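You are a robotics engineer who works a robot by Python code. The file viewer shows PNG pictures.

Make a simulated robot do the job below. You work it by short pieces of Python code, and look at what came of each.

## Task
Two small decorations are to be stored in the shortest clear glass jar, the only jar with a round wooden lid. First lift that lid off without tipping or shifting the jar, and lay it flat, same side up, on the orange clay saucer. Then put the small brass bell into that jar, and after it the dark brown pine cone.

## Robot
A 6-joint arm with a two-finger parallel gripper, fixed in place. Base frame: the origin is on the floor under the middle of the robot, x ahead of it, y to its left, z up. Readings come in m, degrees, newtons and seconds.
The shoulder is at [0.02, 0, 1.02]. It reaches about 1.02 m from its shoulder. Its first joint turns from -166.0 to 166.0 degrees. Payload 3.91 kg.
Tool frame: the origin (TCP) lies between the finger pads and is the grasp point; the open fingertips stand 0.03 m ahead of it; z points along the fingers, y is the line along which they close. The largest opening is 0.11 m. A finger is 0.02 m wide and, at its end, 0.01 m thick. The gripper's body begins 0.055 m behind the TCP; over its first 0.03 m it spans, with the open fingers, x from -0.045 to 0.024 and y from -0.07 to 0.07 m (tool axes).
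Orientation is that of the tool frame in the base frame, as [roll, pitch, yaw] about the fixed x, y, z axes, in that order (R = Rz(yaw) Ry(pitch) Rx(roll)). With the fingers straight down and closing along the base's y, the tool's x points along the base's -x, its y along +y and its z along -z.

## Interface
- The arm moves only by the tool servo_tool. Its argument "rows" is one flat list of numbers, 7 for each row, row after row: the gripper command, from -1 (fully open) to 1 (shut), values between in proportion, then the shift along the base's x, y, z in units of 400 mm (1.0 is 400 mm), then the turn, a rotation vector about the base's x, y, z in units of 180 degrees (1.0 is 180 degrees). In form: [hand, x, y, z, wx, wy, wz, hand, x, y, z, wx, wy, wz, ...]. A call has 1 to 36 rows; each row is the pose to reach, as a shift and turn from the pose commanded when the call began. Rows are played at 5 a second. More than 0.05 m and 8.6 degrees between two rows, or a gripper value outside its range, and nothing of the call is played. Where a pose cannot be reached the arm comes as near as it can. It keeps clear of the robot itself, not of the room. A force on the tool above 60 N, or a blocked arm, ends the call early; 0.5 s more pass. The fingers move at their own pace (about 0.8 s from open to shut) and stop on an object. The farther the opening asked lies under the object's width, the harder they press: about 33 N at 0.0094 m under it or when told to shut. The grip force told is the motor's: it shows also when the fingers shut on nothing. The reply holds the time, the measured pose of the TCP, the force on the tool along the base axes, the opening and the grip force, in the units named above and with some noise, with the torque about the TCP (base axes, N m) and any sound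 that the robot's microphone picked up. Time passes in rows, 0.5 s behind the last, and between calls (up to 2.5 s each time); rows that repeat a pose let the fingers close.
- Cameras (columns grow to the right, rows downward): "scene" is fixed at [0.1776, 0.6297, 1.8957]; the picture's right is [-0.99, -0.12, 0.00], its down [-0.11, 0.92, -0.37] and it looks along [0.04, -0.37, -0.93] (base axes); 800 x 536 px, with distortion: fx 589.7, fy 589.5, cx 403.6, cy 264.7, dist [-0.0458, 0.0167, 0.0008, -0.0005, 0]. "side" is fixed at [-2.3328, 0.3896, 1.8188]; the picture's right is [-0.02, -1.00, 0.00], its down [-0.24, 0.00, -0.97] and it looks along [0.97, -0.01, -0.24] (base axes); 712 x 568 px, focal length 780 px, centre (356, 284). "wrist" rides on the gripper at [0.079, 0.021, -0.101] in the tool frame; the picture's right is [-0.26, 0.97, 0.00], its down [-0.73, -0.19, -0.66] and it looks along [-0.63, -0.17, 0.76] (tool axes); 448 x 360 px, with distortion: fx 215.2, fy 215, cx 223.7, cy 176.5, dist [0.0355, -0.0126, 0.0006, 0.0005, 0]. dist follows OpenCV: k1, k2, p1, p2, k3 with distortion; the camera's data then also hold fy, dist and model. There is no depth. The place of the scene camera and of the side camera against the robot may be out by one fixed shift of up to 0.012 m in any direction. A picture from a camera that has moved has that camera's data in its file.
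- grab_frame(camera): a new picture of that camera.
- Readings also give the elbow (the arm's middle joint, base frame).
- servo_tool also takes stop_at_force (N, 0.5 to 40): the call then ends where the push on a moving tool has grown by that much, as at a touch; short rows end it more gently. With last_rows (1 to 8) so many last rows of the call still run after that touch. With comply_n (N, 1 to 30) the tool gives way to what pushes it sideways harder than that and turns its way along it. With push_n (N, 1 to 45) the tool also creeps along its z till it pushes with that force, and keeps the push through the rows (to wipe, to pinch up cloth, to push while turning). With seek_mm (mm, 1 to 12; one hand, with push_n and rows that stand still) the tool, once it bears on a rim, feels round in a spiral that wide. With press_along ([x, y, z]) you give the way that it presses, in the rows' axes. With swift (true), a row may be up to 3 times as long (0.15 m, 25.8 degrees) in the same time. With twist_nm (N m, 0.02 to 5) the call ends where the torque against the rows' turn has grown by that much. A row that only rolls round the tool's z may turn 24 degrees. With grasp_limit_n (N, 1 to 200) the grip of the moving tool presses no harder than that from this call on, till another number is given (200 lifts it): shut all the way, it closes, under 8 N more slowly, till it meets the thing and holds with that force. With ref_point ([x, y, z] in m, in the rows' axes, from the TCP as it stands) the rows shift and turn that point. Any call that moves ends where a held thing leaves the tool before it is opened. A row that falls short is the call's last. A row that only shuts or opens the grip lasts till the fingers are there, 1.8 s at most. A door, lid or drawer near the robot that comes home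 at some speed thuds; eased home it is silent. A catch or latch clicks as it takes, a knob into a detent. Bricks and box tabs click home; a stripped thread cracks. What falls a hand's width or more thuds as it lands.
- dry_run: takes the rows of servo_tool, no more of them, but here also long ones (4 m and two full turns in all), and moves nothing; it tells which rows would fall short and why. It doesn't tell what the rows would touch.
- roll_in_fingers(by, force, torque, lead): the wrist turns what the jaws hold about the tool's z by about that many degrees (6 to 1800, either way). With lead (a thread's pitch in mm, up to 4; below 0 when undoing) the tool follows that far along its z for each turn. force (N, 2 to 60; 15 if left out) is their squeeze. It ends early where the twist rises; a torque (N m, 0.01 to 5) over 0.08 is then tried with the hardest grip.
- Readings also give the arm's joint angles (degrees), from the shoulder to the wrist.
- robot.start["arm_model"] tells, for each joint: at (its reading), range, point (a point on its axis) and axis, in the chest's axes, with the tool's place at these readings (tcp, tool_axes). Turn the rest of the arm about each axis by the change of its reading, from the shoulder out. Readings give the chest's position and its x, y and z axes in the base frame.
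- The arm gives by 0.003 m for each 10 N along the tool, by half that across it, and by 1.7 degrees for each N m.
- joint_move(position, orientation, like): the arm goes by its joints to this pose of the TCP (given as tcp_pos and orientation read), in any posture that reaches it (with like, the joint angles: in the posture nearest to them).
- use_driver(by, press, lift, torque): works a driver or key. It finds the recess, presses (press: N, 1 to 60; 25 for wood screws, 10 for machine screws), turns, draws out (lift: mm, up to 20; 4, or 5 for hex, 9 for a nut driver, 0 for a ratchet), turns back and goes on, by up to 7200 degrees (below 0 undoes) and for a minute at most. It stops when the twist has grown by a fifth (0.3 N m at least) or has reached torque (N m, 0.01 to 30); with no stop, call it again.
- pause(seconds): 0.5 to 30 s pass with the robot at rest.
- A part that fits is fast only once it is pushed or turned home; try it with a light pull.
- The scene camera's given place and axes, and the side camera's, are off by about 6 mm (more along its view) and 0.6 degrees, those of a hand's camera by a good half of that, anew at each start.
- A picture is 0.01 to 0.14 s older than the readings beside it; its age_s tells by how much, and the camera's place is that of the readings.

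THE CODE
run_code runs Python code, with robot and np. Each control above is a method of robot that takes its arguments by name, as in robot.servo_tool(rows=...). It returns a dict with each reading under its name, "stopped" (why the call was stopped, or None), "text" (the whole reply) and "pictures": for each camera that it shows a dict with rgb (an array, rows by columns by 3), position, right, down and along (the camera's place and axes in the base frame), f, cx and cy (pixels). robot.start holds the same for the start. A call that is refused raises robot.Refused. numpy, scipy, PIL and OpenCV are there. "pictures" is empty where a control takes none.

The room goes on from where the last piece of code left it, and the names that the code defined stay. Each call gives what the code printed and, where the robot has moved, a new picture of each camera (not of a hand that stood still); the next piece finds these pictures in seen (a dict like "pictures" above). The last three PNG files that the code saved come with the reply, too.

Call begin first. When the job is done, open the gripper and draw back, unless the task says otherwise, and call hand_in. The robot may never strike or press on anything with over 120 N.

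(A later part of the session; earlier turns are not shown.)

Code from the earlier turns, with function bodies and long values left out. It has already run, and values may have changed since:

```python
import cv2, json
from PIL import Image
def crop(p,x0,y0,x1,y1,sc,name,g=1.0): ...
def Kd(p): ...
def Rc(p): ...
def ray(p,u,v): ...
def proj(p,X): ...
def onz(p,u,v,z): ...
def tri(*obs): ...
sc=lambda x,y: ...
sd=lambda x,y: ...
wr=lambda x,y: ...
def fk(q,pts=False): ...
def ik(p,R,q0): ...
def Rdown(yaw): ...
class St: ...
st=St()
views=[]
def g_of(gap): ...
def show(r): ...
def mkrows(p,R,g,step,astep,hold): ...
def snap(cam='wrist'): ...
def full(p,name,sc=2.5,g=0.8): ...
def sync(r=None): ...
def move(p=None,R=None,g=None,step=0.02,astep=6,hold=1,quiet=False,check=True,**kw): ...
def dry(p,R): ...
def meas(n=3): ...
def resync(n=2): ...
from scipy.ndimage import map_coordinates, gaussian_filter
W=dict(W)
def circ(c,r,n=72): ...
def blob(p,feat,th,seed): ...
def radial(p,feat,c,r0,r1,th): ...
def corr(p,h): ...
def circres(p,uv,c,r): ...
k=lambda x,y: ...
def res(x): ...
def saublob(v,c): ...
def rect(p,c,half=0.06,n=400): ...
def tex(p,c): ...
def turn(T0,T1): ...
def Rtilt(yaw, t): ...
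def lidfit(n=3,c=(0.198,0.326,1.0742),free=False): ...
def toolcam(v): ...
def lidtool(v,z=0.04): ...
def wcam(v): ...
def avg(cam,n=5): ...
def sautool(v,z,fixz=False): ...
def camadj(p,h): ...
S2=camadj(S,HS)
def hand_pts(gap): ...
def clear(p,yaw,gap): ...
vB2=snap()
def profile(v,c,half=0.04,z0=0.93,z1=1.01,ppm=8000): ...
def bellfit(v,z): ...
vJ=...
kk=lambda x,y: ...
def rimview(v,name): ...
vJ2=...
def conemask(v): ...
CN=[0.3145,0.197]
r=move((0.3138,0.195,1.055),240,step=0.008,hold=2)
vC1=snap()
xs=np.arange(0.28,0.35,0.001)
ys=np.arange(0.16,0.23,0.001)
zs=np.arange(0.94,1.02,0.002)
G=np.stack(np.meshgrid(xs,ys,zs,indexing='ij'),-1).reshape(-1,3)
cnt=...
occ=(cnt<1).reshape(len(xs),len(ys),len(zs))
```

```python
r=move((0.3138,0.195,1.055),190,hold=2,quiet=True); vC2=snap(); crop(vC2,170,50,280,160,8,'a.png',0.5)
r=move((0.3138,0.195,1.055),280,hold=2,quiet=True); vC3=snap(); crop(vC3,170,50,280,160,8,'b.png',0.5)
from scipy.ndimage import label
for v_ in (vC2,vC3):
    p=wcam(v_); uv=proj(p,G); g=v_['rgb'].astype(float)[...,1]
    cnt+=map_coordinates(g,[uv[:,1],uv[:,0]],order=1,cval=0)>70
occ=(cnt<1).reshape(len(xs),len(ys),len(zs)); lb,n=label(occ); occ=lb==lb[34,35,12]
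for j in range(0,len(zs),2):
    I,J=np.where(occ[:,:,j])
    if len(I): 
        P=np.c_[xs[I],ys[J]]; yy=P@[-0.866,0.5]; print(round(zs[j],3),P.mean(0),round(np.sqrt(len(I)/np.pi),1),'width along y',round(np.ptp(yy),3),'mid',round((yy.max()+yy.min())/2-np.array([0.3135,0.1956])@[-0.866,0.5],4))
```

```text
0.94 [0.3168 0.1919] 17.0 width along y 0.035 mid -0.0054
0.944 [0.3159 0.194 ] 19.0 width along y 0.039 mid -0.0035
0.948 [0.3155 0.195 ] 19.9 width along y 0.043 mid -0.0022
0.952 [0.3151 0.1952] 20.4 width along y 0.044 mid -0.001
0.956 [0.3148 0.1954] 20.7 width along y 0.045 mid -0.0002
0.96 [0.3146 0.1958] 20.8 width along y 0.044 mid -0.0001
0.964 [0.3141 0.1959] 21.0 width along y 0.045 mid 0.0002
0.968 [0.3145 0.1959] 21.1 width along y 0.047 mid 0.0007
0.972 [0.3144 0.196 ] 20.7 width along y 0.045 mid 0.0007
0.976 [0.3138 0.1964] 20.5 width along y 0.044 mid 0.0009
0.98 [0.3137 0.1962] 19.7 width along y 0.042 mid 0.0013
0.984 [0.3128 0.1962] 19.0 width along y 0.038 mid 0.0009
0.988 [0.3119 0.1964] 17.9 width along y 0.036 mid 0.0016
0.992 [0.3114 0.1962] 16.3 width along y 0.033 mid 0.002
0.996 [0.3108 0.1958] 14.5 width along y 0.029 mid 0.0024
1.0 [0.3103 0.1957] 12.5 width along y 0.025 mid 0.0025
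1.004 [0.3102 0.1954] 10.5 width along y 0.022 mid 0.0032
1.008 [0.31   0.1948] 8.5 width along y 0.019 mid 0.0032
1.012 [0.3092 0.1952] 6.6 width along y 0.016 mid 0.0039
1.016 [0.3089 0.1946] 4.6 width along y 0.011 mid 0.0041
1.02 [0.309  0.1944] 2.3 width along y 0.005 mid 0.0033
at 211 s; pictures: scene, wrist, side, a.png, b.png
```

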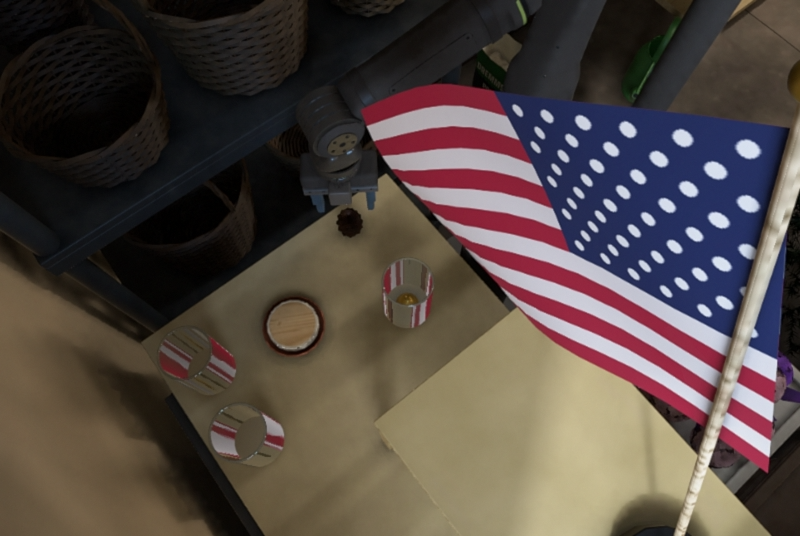

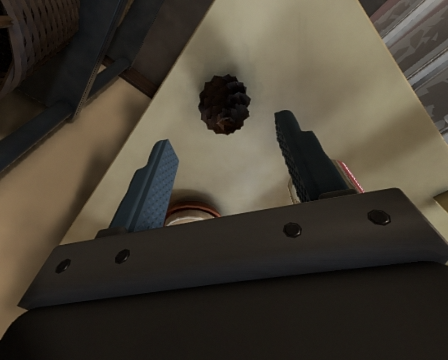

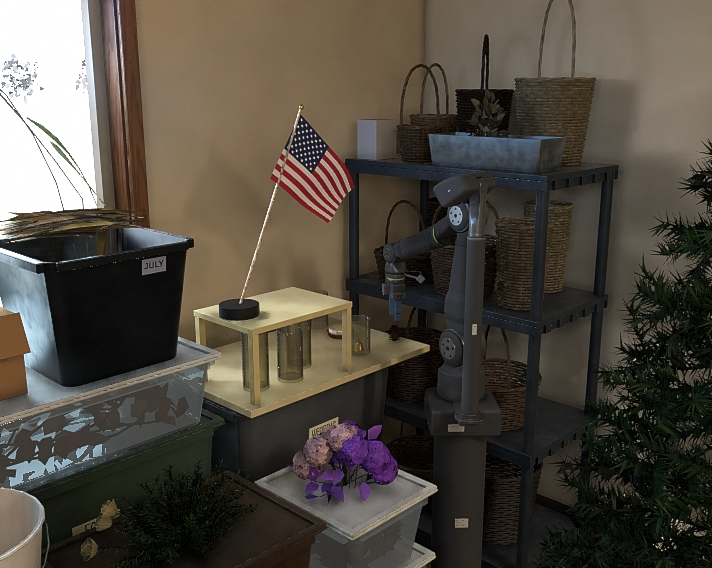

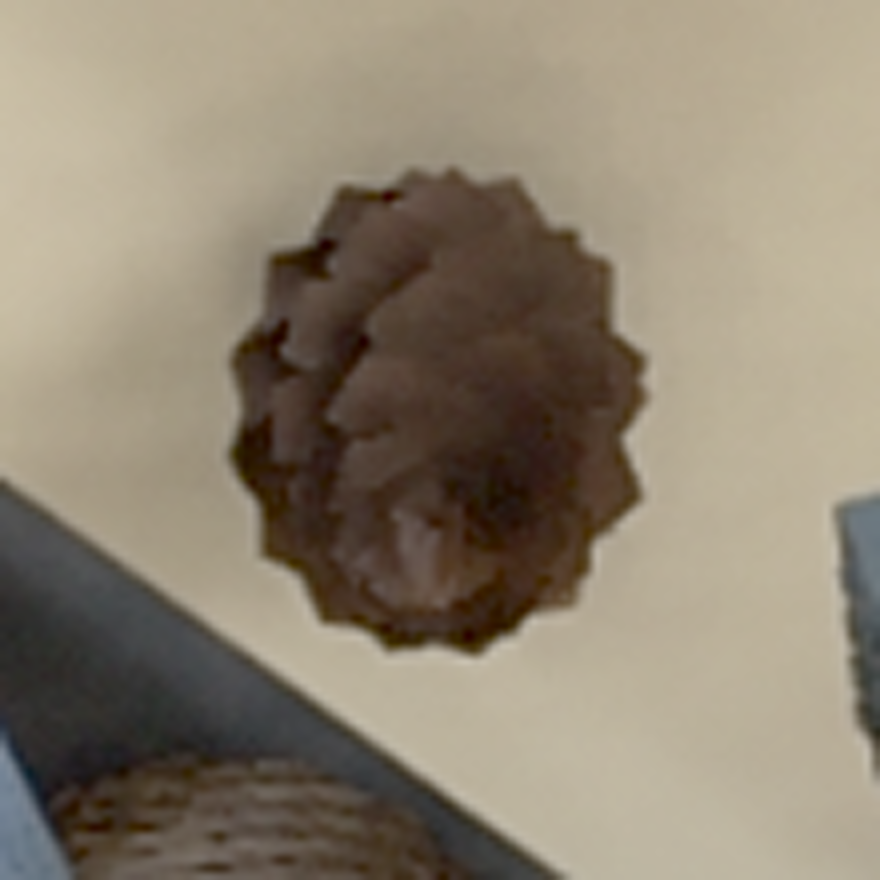

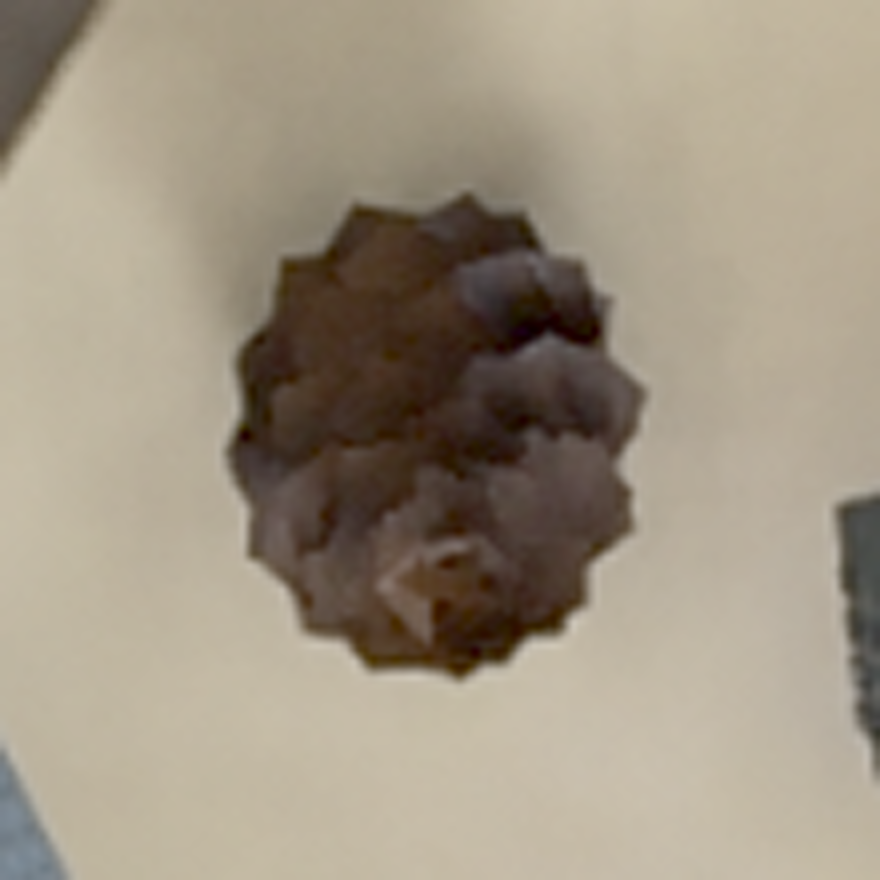

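```python
r=move((0.3138,0.1958,1.05),240,g=g_of(0.06),hold=3,quiet=True)
r=move((0.3138,0.1958,1.009),240,step=0.003,hold=2,stop_at_force=2.5); v=snap(); crop(v,150,60,300,210,6,'a.png',0.5)
if not r['stopped']:
    r=move(g=1,hold=12,grasp_limit_n=6); v=snap(); crop(v,150,60,300,210,6,'b.png',0.5)
```

```text
{'stopped': None, 'time': 217.9, 'tcp_pos': [0.3136, 0.1949, 1.0097], 'orientation': [-179.8, -0.1, -119.9], 'wrist_force': [0.2, 0.3, -1.1], 'torque': [-0.02, -0.03, -0.03], 'finger_gap': 0.0602, 'gripper_force': 0.0, 'joint angles': [-33.6, 7.0, 0.0, 113.0, -0.1, 60.0, -26.4]}
    ['mean force: [-0.2, 0.31, -0.13]', "joints allow a turn about the tool's z of: [190.0, -140.0]"]
{'stopped': None, 'time': 223.7, 'tcp_pos': [0.3137, 0.195, 1.01], 'orientation': [-180.0, 0.0, -120.0], 'wrist_force': [-0.2, 0.2, 1.7], 'torque': [-0.02, -0.02, -0.01], 'finger_gap': 0.0274, 'gripper_force': 4.6, 'joint angles': [-33.6, 6.9, 0.0, 113.0, -0.1, 60.0, -26.4]}
    ['mean force: [0.01, -0.08, 1.58]', "joints allow a turn about the tool's z of: [190.0, -140.0]"]
at 224 s; pictures: scene, wrist, side, a.png, b.png
```

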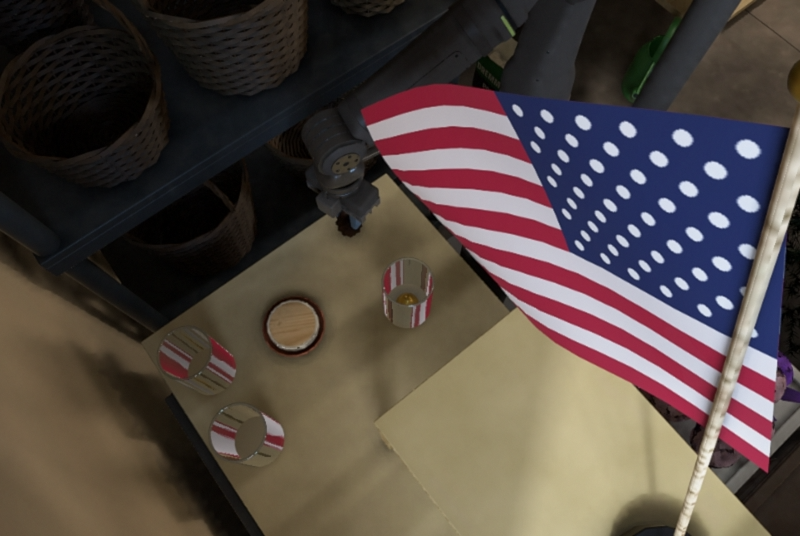

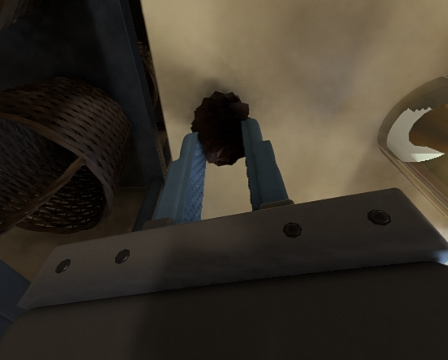

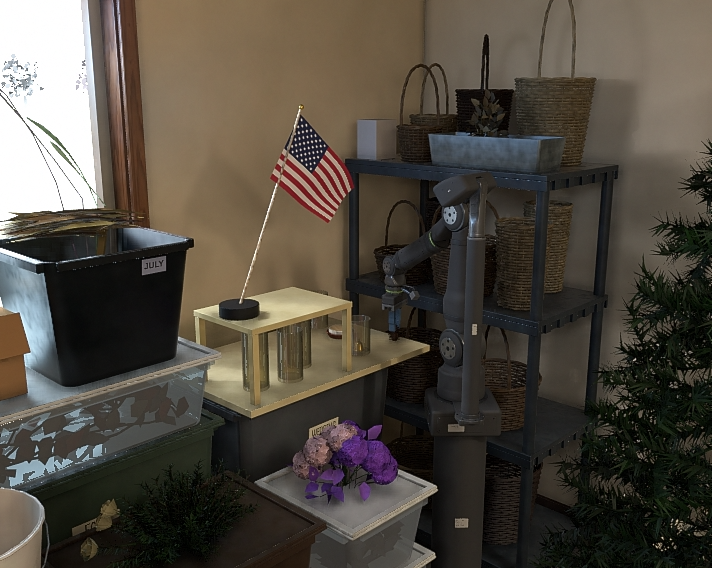

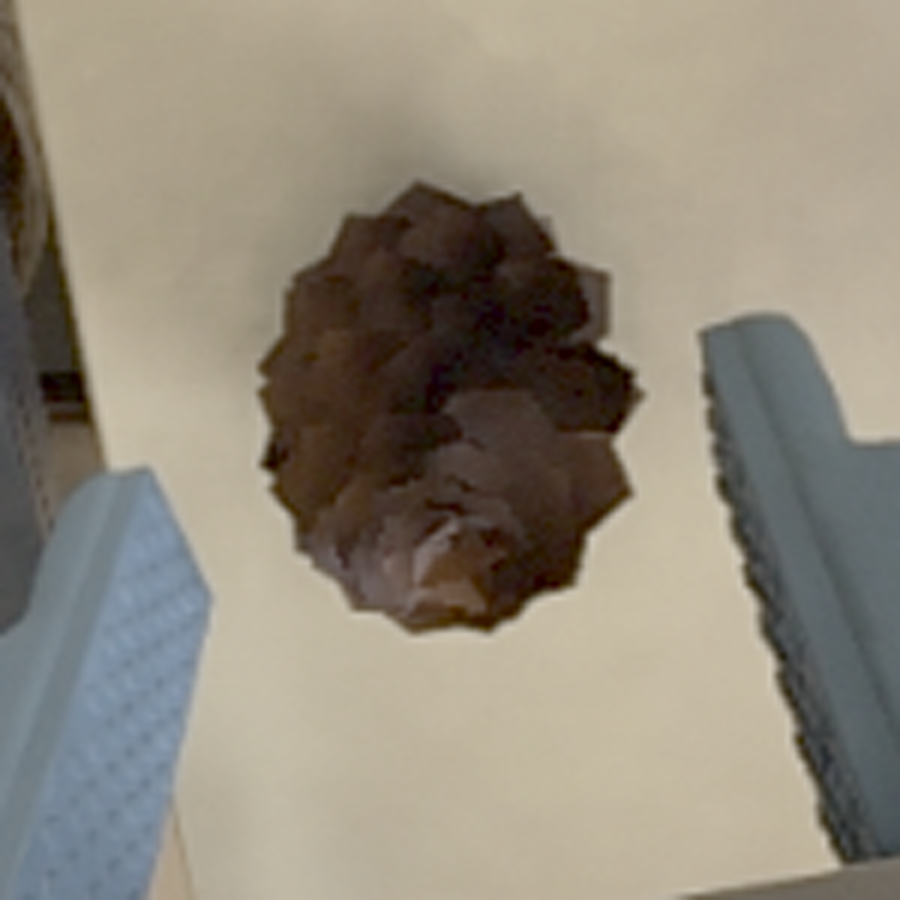

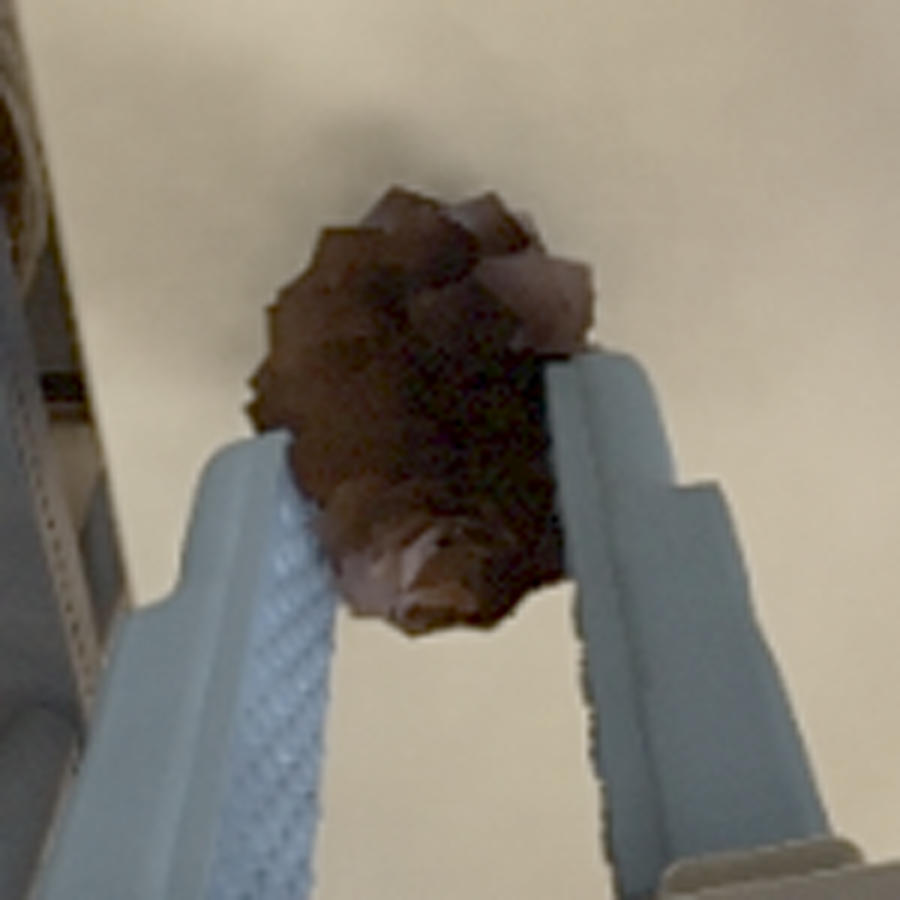

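```python
for i in range(2):
    r=move(st.p+[0,0,0.002],step=0.0005,hold=3)
v=snap(); crop(v,150,60,300,210,6,'a.png',0.5)
for i in range(3):
    r=robot.pause(seconds=2); print(r['finger_gap'],r['gripper_force'],r['text'].split('mean force')[1][:30])
v=snap(); crop(v,150,60,300,210,6,'b.png',0.5)
```

```text
{'stopped': None, 'time': 226.0, 'tcp_pos': [0.314, 0.1953, 1.0131], 'orientation': [-180.0, 0.1, -120.0], 'wrist_force': [0.2, -0.5, 6.4], 'torque': [-0.02, 0.03, 0.0], 'finger_gap': 0.023, 'gripper_force': 6.6, 'joint angles': [-33.6, 6.7, 0.0, 112.8, 0.0, 60.4, -26.4]}
    ['mean force: [-0.52, -0.33, 4.44]', "joints allow a turn about the tool's z of: [190.0, -140.0]"]
{'stopped': None, 'time': 227.9, 'tcp_pos': [0.3144, 0.1955, 1.0145], 'orientation': [-180.0, 0.1, -120.0], 'wrist_force': [0.1, 0.2, 2.9], 'torque': [0.01, 0.01, -0.01], 'finger_gap': 0.0228, 'gripper_force': 4.8, 'joint angles': [-33.6, 6.6, 0.0, 112.7, 0.0, 60.6, -26.4]}
    ['mean force: [-0.61, -0.13, 2.63]', "joints allow a turn about the tool's z of: [190.0, -140.0]"]
0.0228 4.5 : [-0.08, -0.06, 2.58]
torque:
0.0228 4.3 : [-0.06, 0.12, 2.58]
torque: 
0.0228 3.8 : [-0.21, -0.13, 2.43]
torque:
at 234 s; pictures: scene, wrist, side, a.png, b.png
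```

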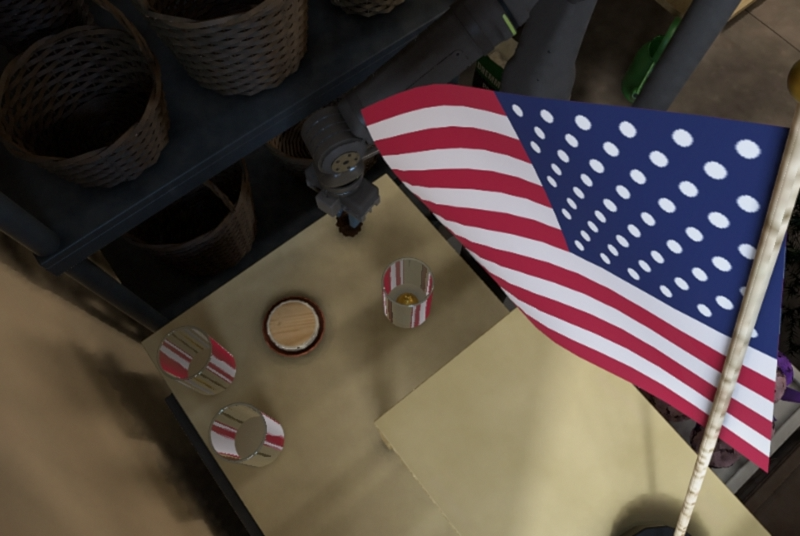

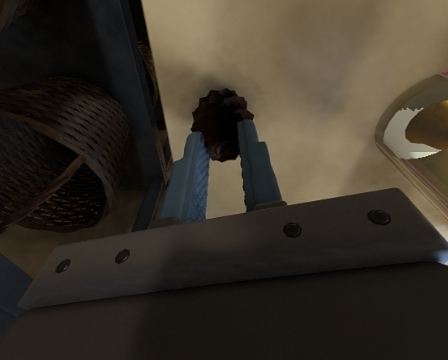

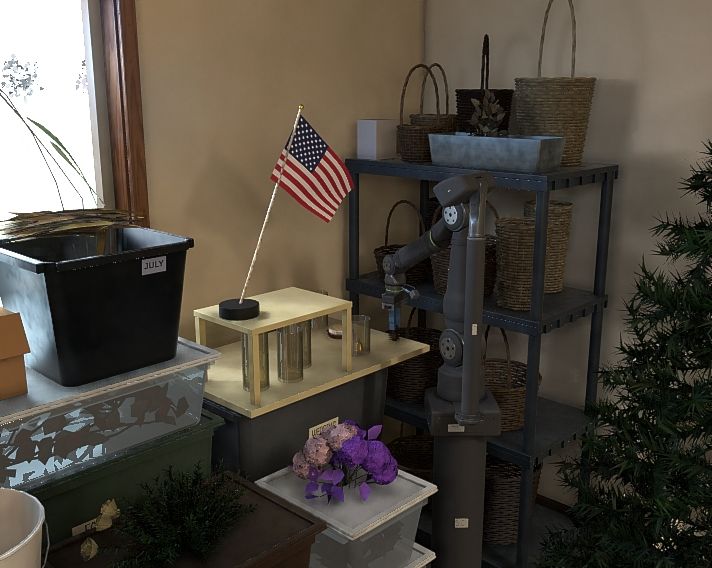

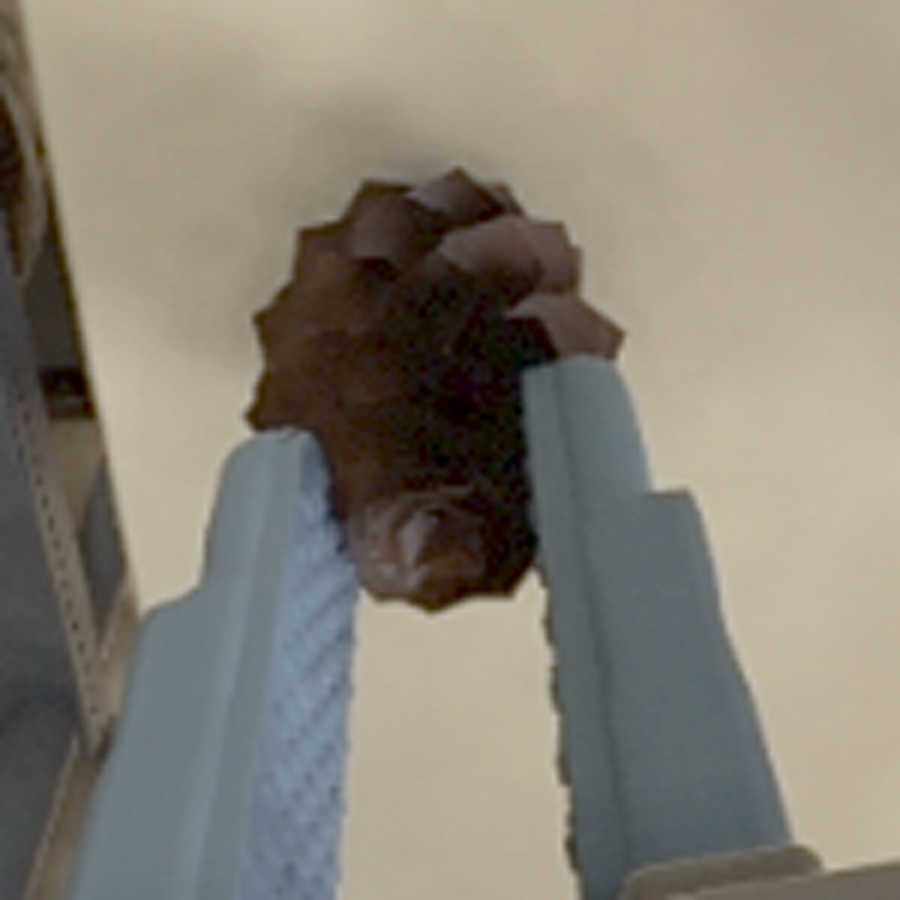

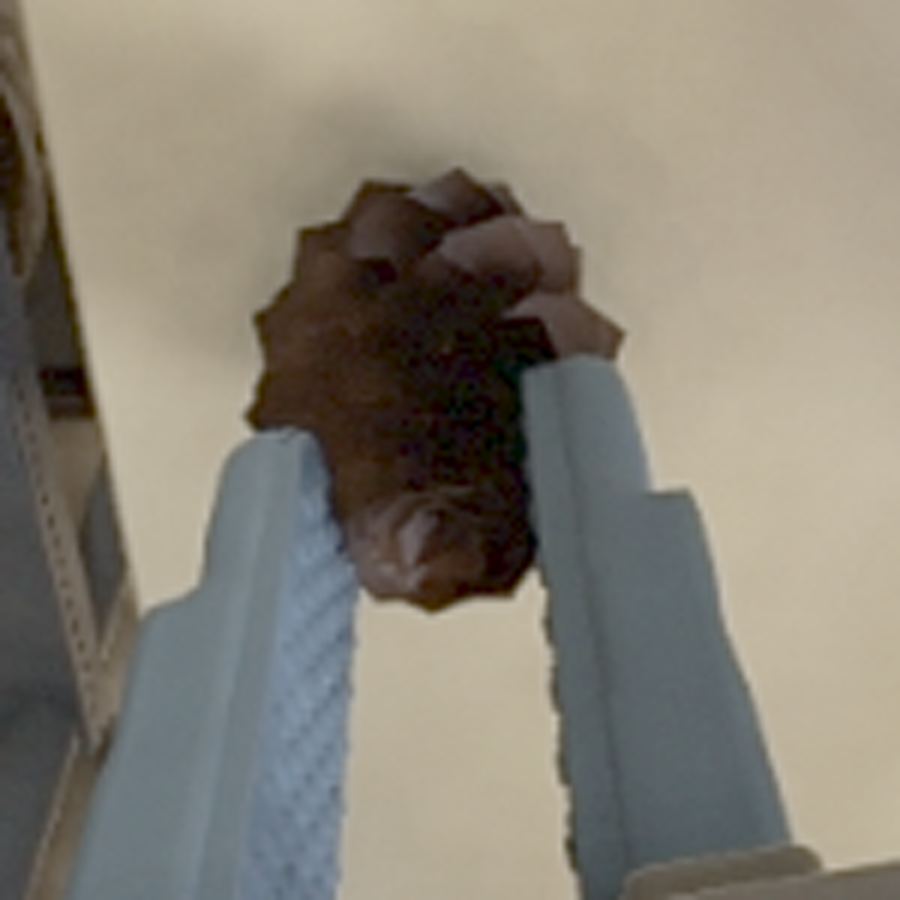

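```python
r=move(g=g_of(0.028),hold=6); v=snap(); crop(v,150,60,300,210,6,'a.png',0.5)
r=move(g=g_of(0.036),hold=5,quiet=True)
r=move(g=g_of(0.058),hold=6); vC4=snap(); crop(vC4,150,60,300,210,6,'b.png',0.5)
```

```text
{'stopped': None, 'time': 235.9, 'tcp_pos': [0.3144, 0.1955, 1.014], 'orientation': [-179.9, 0.3, -119.9], 'wrist_force': [-0.8, -0.3, -0.5], 'torque': [-0.01, 0.01, 0.02], 'finger_gap': 0.0277, 'gripper_force': 0.1, 'joint angles': [-33.6, 6.6, 0.0, 112.7, 0.0, 60.5, -26.4]}
    ['mean force: [-0.05, -0.09, 0.72]', "joints allow a turn about the tool's z of: [190.0, -140.0]"]
{'stopped': None, 'time': 239.7, 'tcp_pos': [0.3144, 0.1955, 1.014], 'orientation': [-179.9, 0.3, -119.9], 'wrist_force': [0.1, 0.2, -0.5], 'torque': [0.01, -0.02, -0.01], 'finger_gap': 0.0581, 'gripper_force': 0.0, 'joint angles': [-33.6, 6.6, 0.0, 112.7, 0.0, 60.5, -26.4]}
    ['mean force: [-0.07, 0.06, -0.05]', "joints allow a turn about the tool's z of: [190.0, -140.0]"]
at 240 s; pictures: scene, wrist, side, a.png, b.png
```

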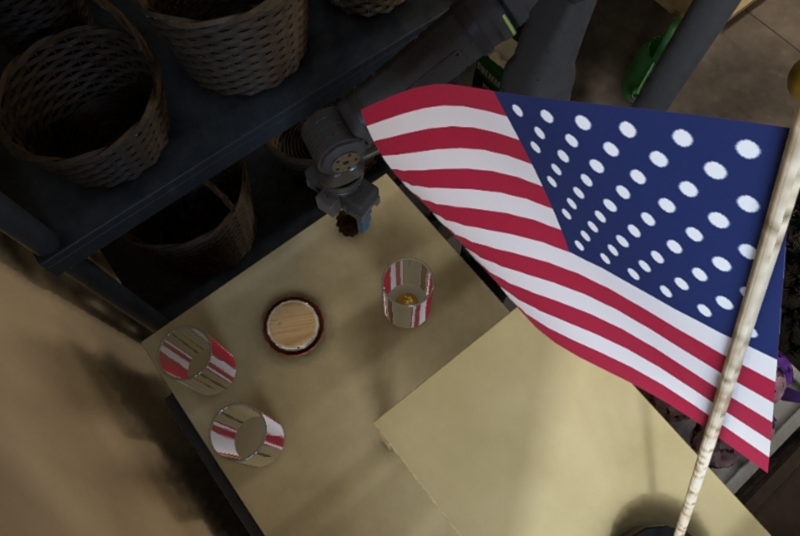

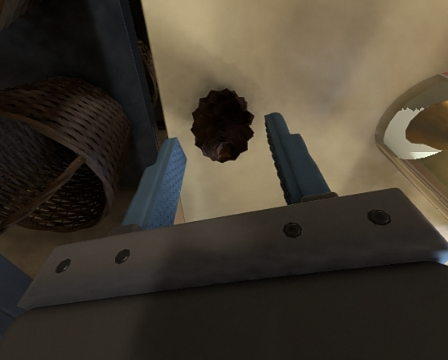

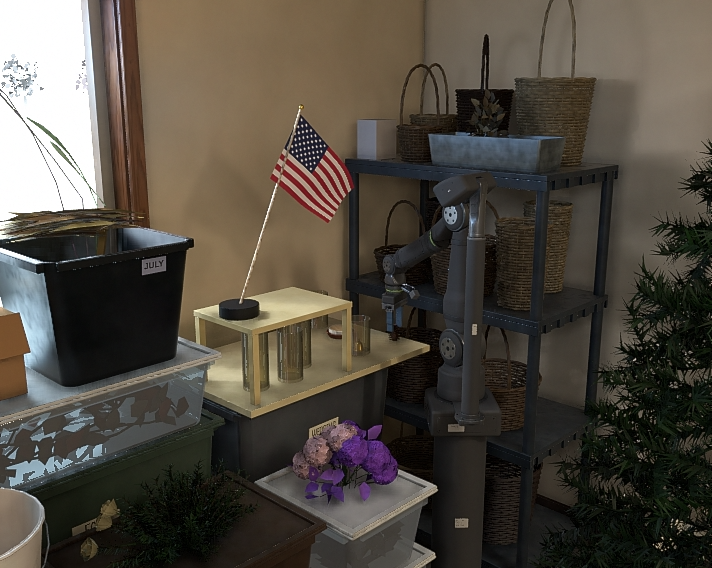

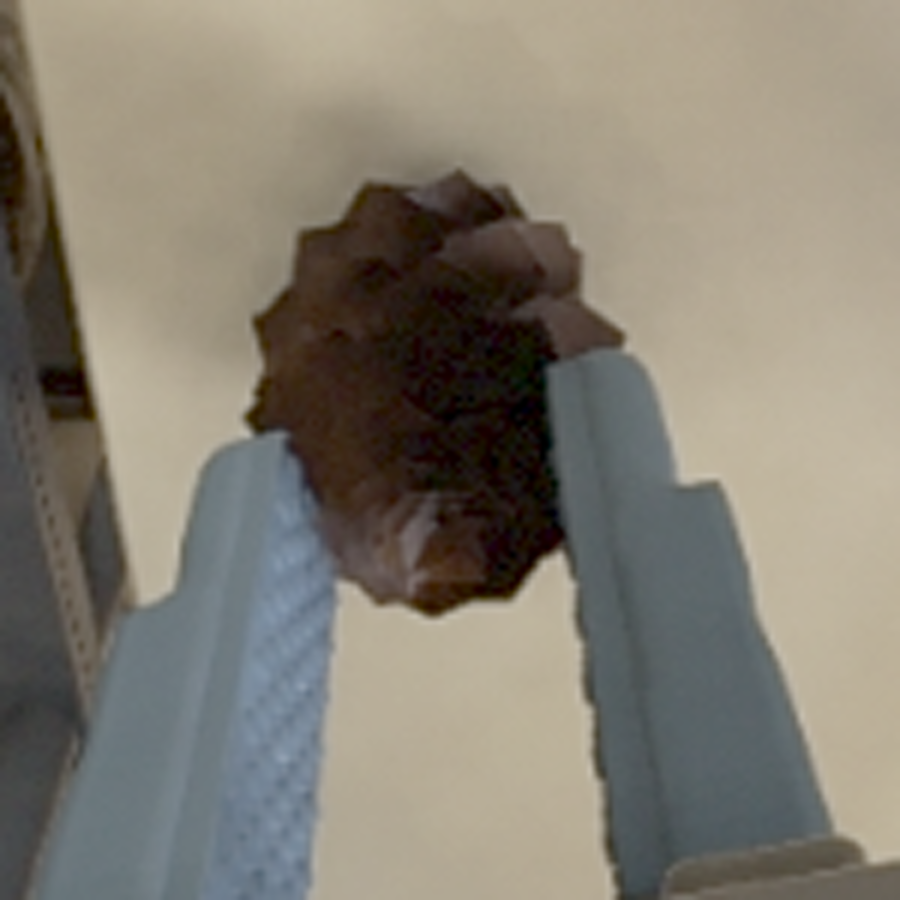

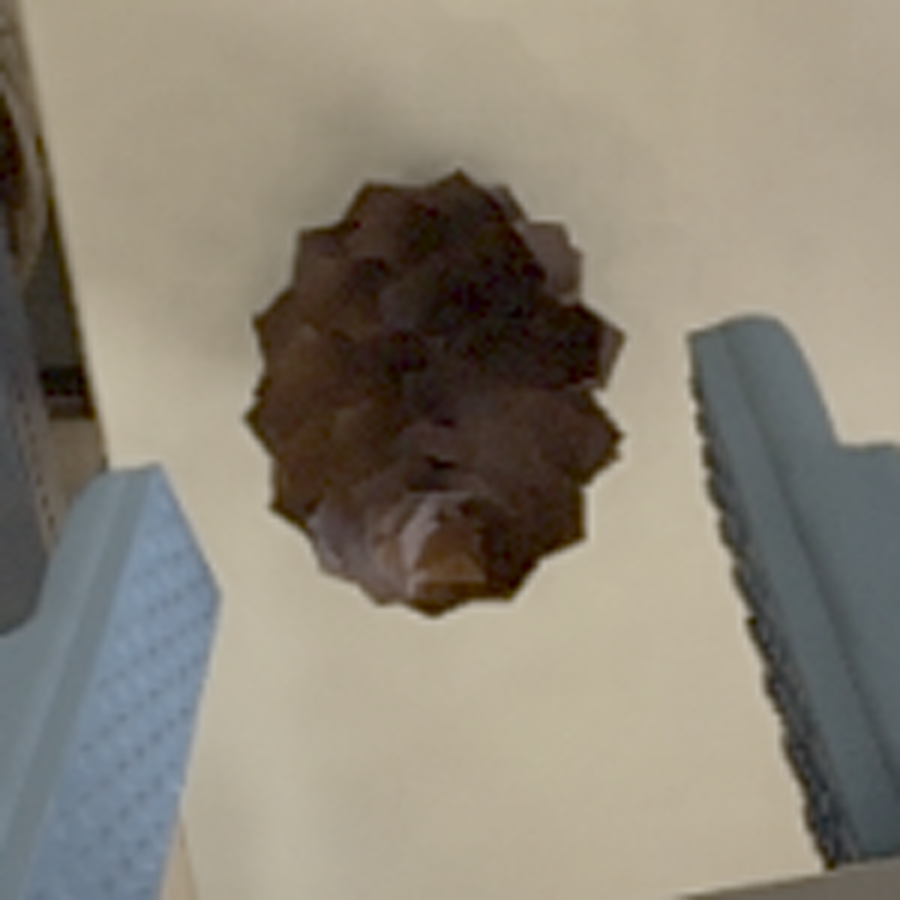

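```python
r=move(st.p+[0.0003,0,-0.021],step=0.002,hold=2,stop_at_force=2.5); v=snap(); crop(v,150,60,300,210,6,'a.png',0.5)
if not r['stopped']:
    r=move(g=1,hold=12,grasp_limit_n=6); v=snap(); crop(v,150,60,300,210,6,'b.png',0.5)
    r=robot.pause(seconds=1.5); show(r)
```

```text
{'stopped': None, 'time': 243.1, 'tcp_pos': [0.3157, 0.1954, 0.9929], 'orientation': [-179.9, 0.2, -119.9], 'wrist_force': [-0.6, 0.4, -0.4], 'torque': [0.0, -0.01, -0.03], 'finger_gap': 0.0581, 'gripper_force': 0.1, 'joint angles': [-33.6, 8.6, 0.0, 114.2, 0.0, 57.0, -26.4]}
    ['mean force: [-0.07, 0.03, -0.23]', "joints allow a turn about the tool's z of: [190.0, -140.0]"]
{'stopped': None, 'time': 247.5, 'tcp_pos': [0.3157, 0.1955, 0.993], 'orientation': [-179.9, 0.3, -119.9], 'wrist_force': [-0.2, -0.8, 0.0], 'torque': [0.02, 0.02, -0.02], 'finger_gap': 0.0401, 'gripper_force': 4.8, 'joint angles': [-33.6, 8.6, 0.0, 114.2, 0.0, 57.0, -26.4]}
    ['mean force: [0.07, 0.0, 0.1]', "joints allow a turn about the tool's z of: [190.0, -140.0]"]
{'stopped': None, 'time': 249.0, 'tcp_pos': [0.3157, 0.1955, 0.993], 'orientation': [-179.9, 0.3, -119.9], 'wrist_force': [-0.1, 0.0, 0.9], 'torque': [0.01, 0.01, 0.03], 'finger_gap': 0.0401, 'gripper_force': 4.8, 'joint angles': [-33.6, 8.6, 0.0, 114.2, 0.0, 57.0, -26.4]}
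    ['mean force: [-0.12, -0.18, 0.52]']
at 249 s; pictures: scene, wrist, side, a.png, b.png
```

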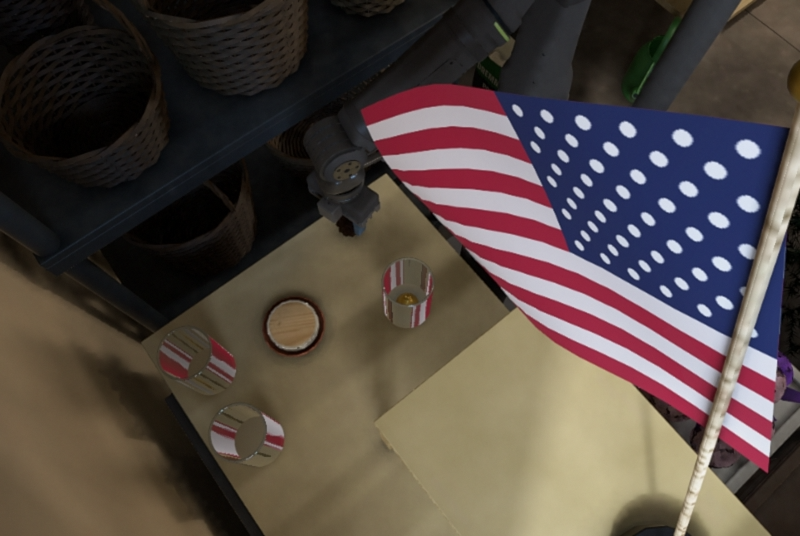

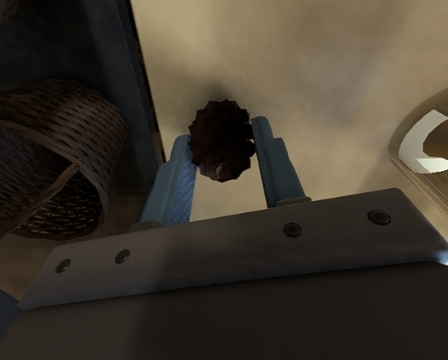

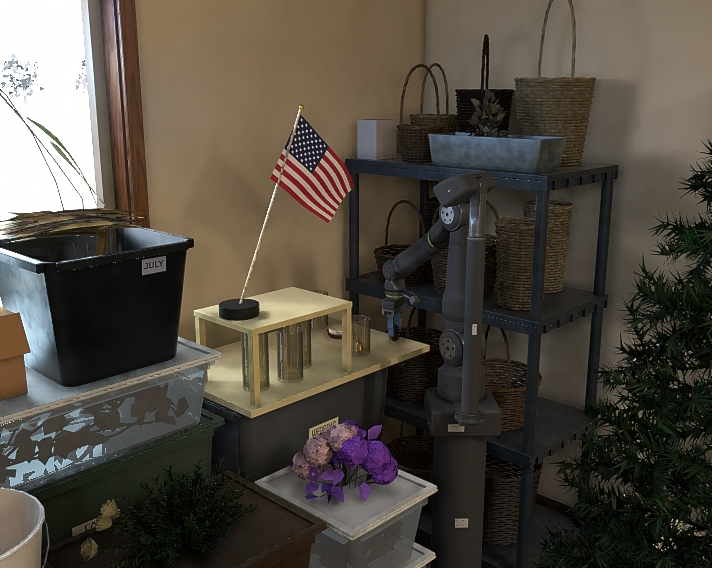

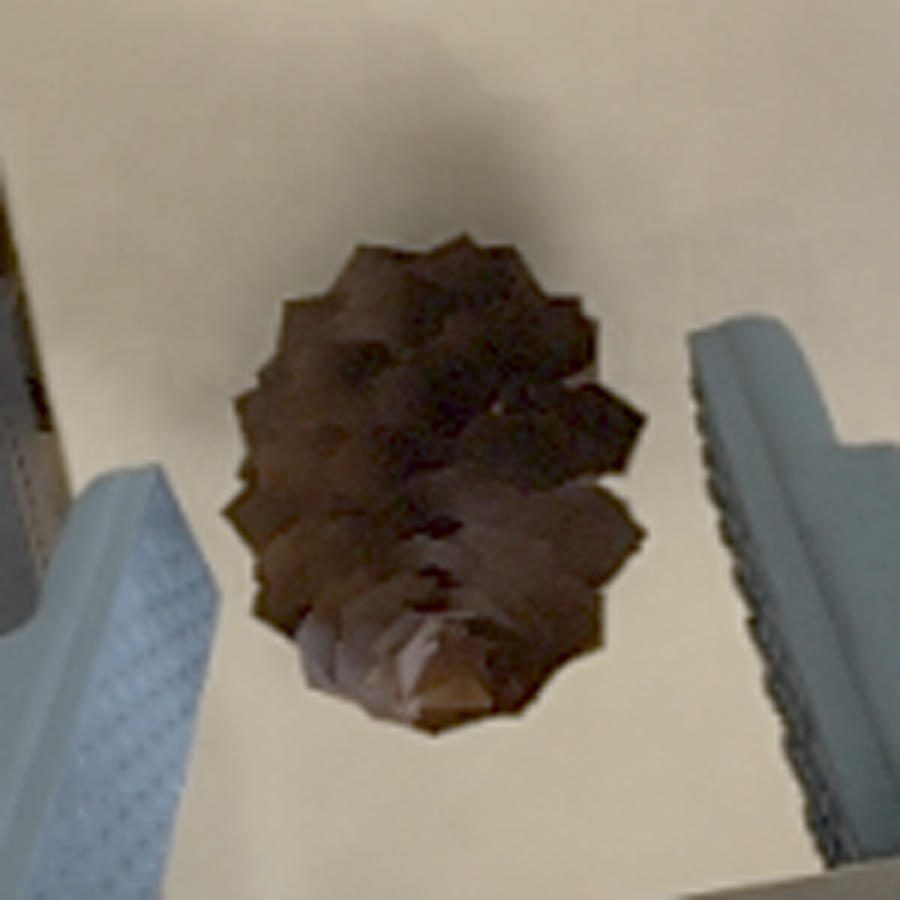

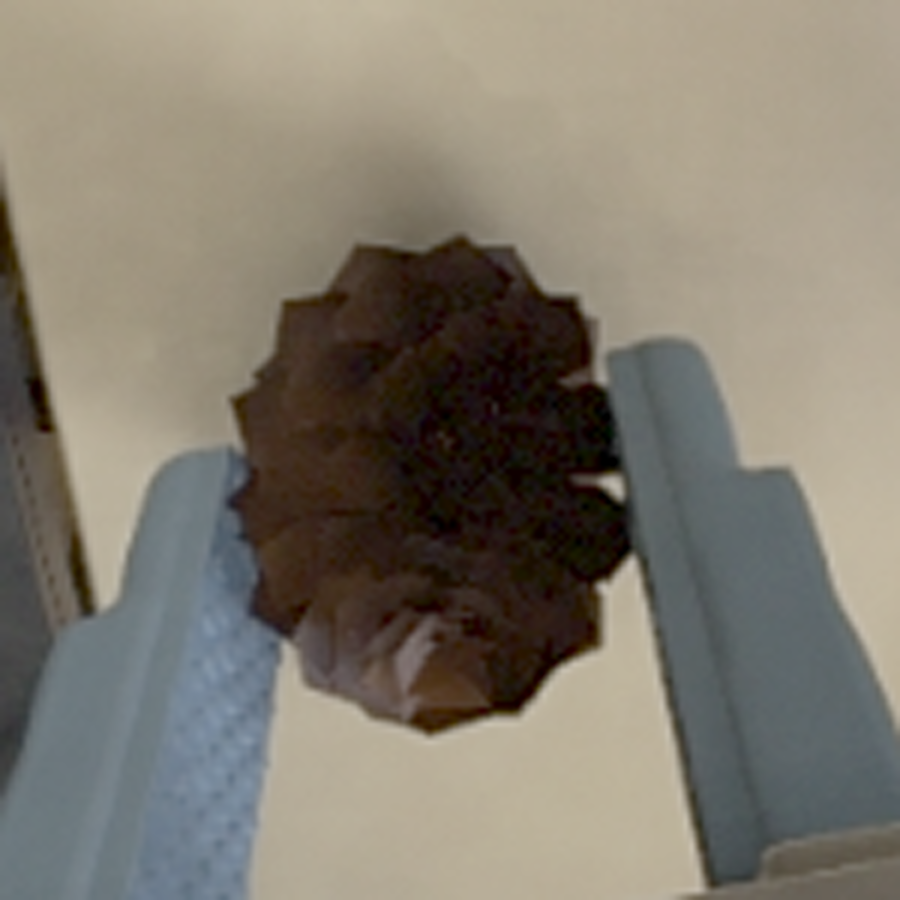

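```python
r=move(st.p+[0,0,0.006],step=0.001,hold=5)
r=move(g=1,hold=5,grasp_limit_n=9)
r=robot.pause(seconds=2); show(r); v=snap(); crop(v,150,60,300,210,6,'a.png',0.5)
if r['finger_gap']>0.038:
    r=move(st.p+[0,0,0.03],step=0.004,hold=3); v=snap(); crop(v,150,60,300,210,6,'b.png',0.5)
```

```text
{'stopped': None, 'time': 251.7, 'tcp_pos': [0.3148, 0.1944, 0.9982], 'orientation': [-179.9, 0.3, -119.9], 'wrist_force': [-0.1, -0.1, 0.8], 'torque': [-0.01, 0.03, -0.01], 'finger_gap': 0.0354, 'gripper_force': 3.8, 'joint angles': [-33.6, 8.0, 0.0, 113.9, 0.0, 57.9, -26.4]}
    ['mean force: [-0.08, 0.25, 0.38]', "joints allow a turn about the tool's z of: [190.0, -140.0]"]
{'stopped': None, 'time': 253.0, 'tcp_pos': [0.3148, 0.1944, 0.9983], 'orientation': [-179.9, 0.3, -119.9], 'wrist_force': [0.0, 0.6, 0.9], 'torque': [0.02, -0.02, -0.01], 'finger_gap': 0.0352, 'gripper_force': 8.6, 'joint angles': [-33.6, 8.0, 0.0, 113.9, 0.0, 57.9, -26.4]}
    ['mean force: [-0.23, 0.23, 0.71]', "joints allow a turn about the tool's z of: [190.0, -140.0]"]
{'stopped': None, 'time': 255.0, 'tcp_pos': [0.3148, 0.1944, 0.9983], 'orientation': [-179.9, 0.3, -119.9], 'wrist_force': [0.5, -0.1, 0.3], 'torque': [0.04, -0.02, -0.01], 'finger_gap': 0.0352, 'gripper_force': 8.6, 'joint angles': [-33.6, 8.0, 0.0, 113.9, 0.0, 57.9, -26.4]}
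    ['mean force: [-0.04, 0.01, 0.48]']
at 255 s; pictures: scene, wrist, side, a.png
```

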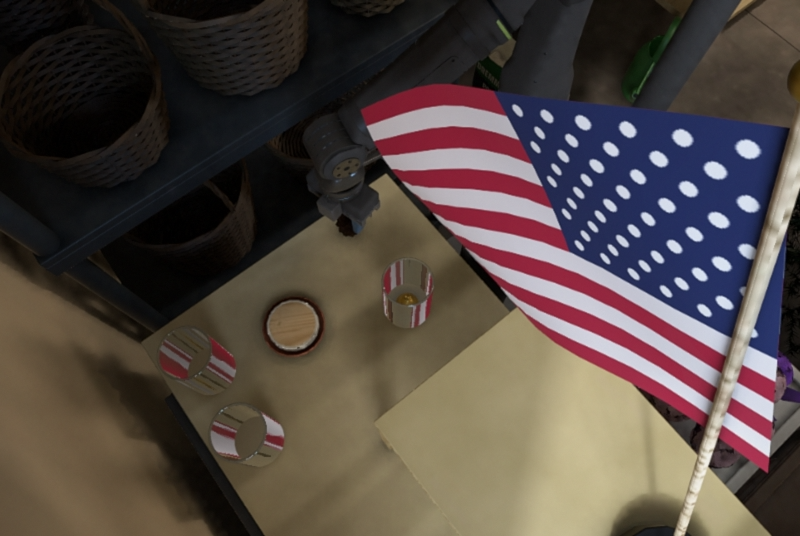

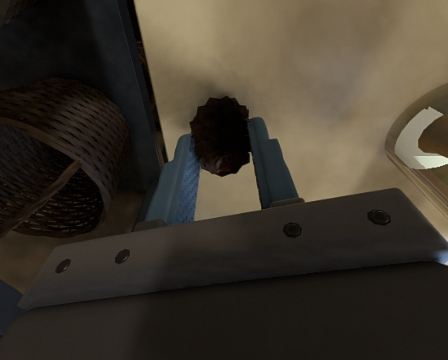

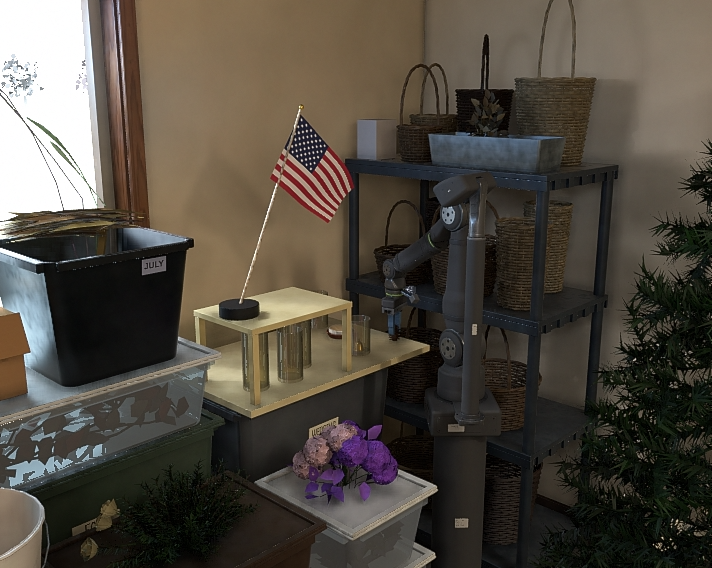

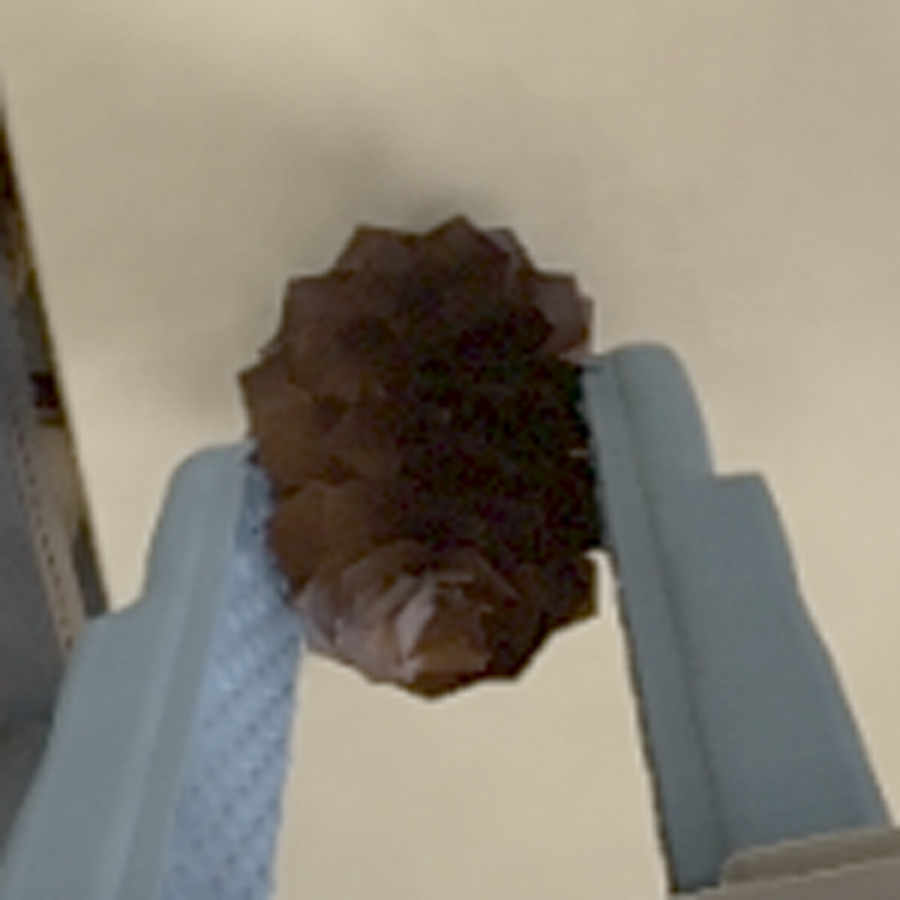

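```python
vG0=snap()
r=move(st.p+[0,0,0.004],step=0.001,hold=5)
r=robot.pause(seconds=1.5); show(r); v=snap(); crop(v,150,60,300,210,6,'a.png',0.5)
def edges(v):
    g=cv2.resize(v['rgb'][80:200,215:230,1],None,fx=1,fy=8,interpolation=cv2.INTER_CUBIC)<55
    return np.mean([np.where(g[:,i])[0][[0,-1]] for i in range(15)],0)/8+80
print(edges(vG0),edges(v))
```

```text
{'stopped': None, 'time': 257.1, 'tcp_pos': [0.3145, 0.1959, 1.0045], 'orientation': [-179.9, 0.3, -119.9], 'wrist_force': [0.5, -0.1, 3.2], 'torque': [-0.02, -0.01, 0.02], 'finger_gap': 0.0307, 'gripper_force': 7.2, 'joint angles': [-33.6, 7.5, 0.0, 113.5, 0.0, 58.7, -26.4]}
    ['mean force: [-0.21, -0.13, 3.42]', "joints allow a turn about the tool's z of: [190.0, -140.0]"]
{'stopped': None, 'time': 258.6, 'tcp_pos': [0.3145, 0.196, 1.0045], 'orientation': [-179.9, 0.3, -119.9], 'wrist_force': [0.0, 0.2, 3.7], 'torque': [0.02, 0.01, 0.0], 'finger_gap': 0.0307, 'gripper_force': 7.3, 'joint angles': [-33.6, 7.5, 0.0, 113.5, 0.0, 58.7, -26.4]}
    ['mean force: [-0.36, -0.26, 3.8]']
[ 96.0583 175.2417] [ 92.7667 169.825 ]
at 259 s; pictures: scene, wrist, side, a.png
```

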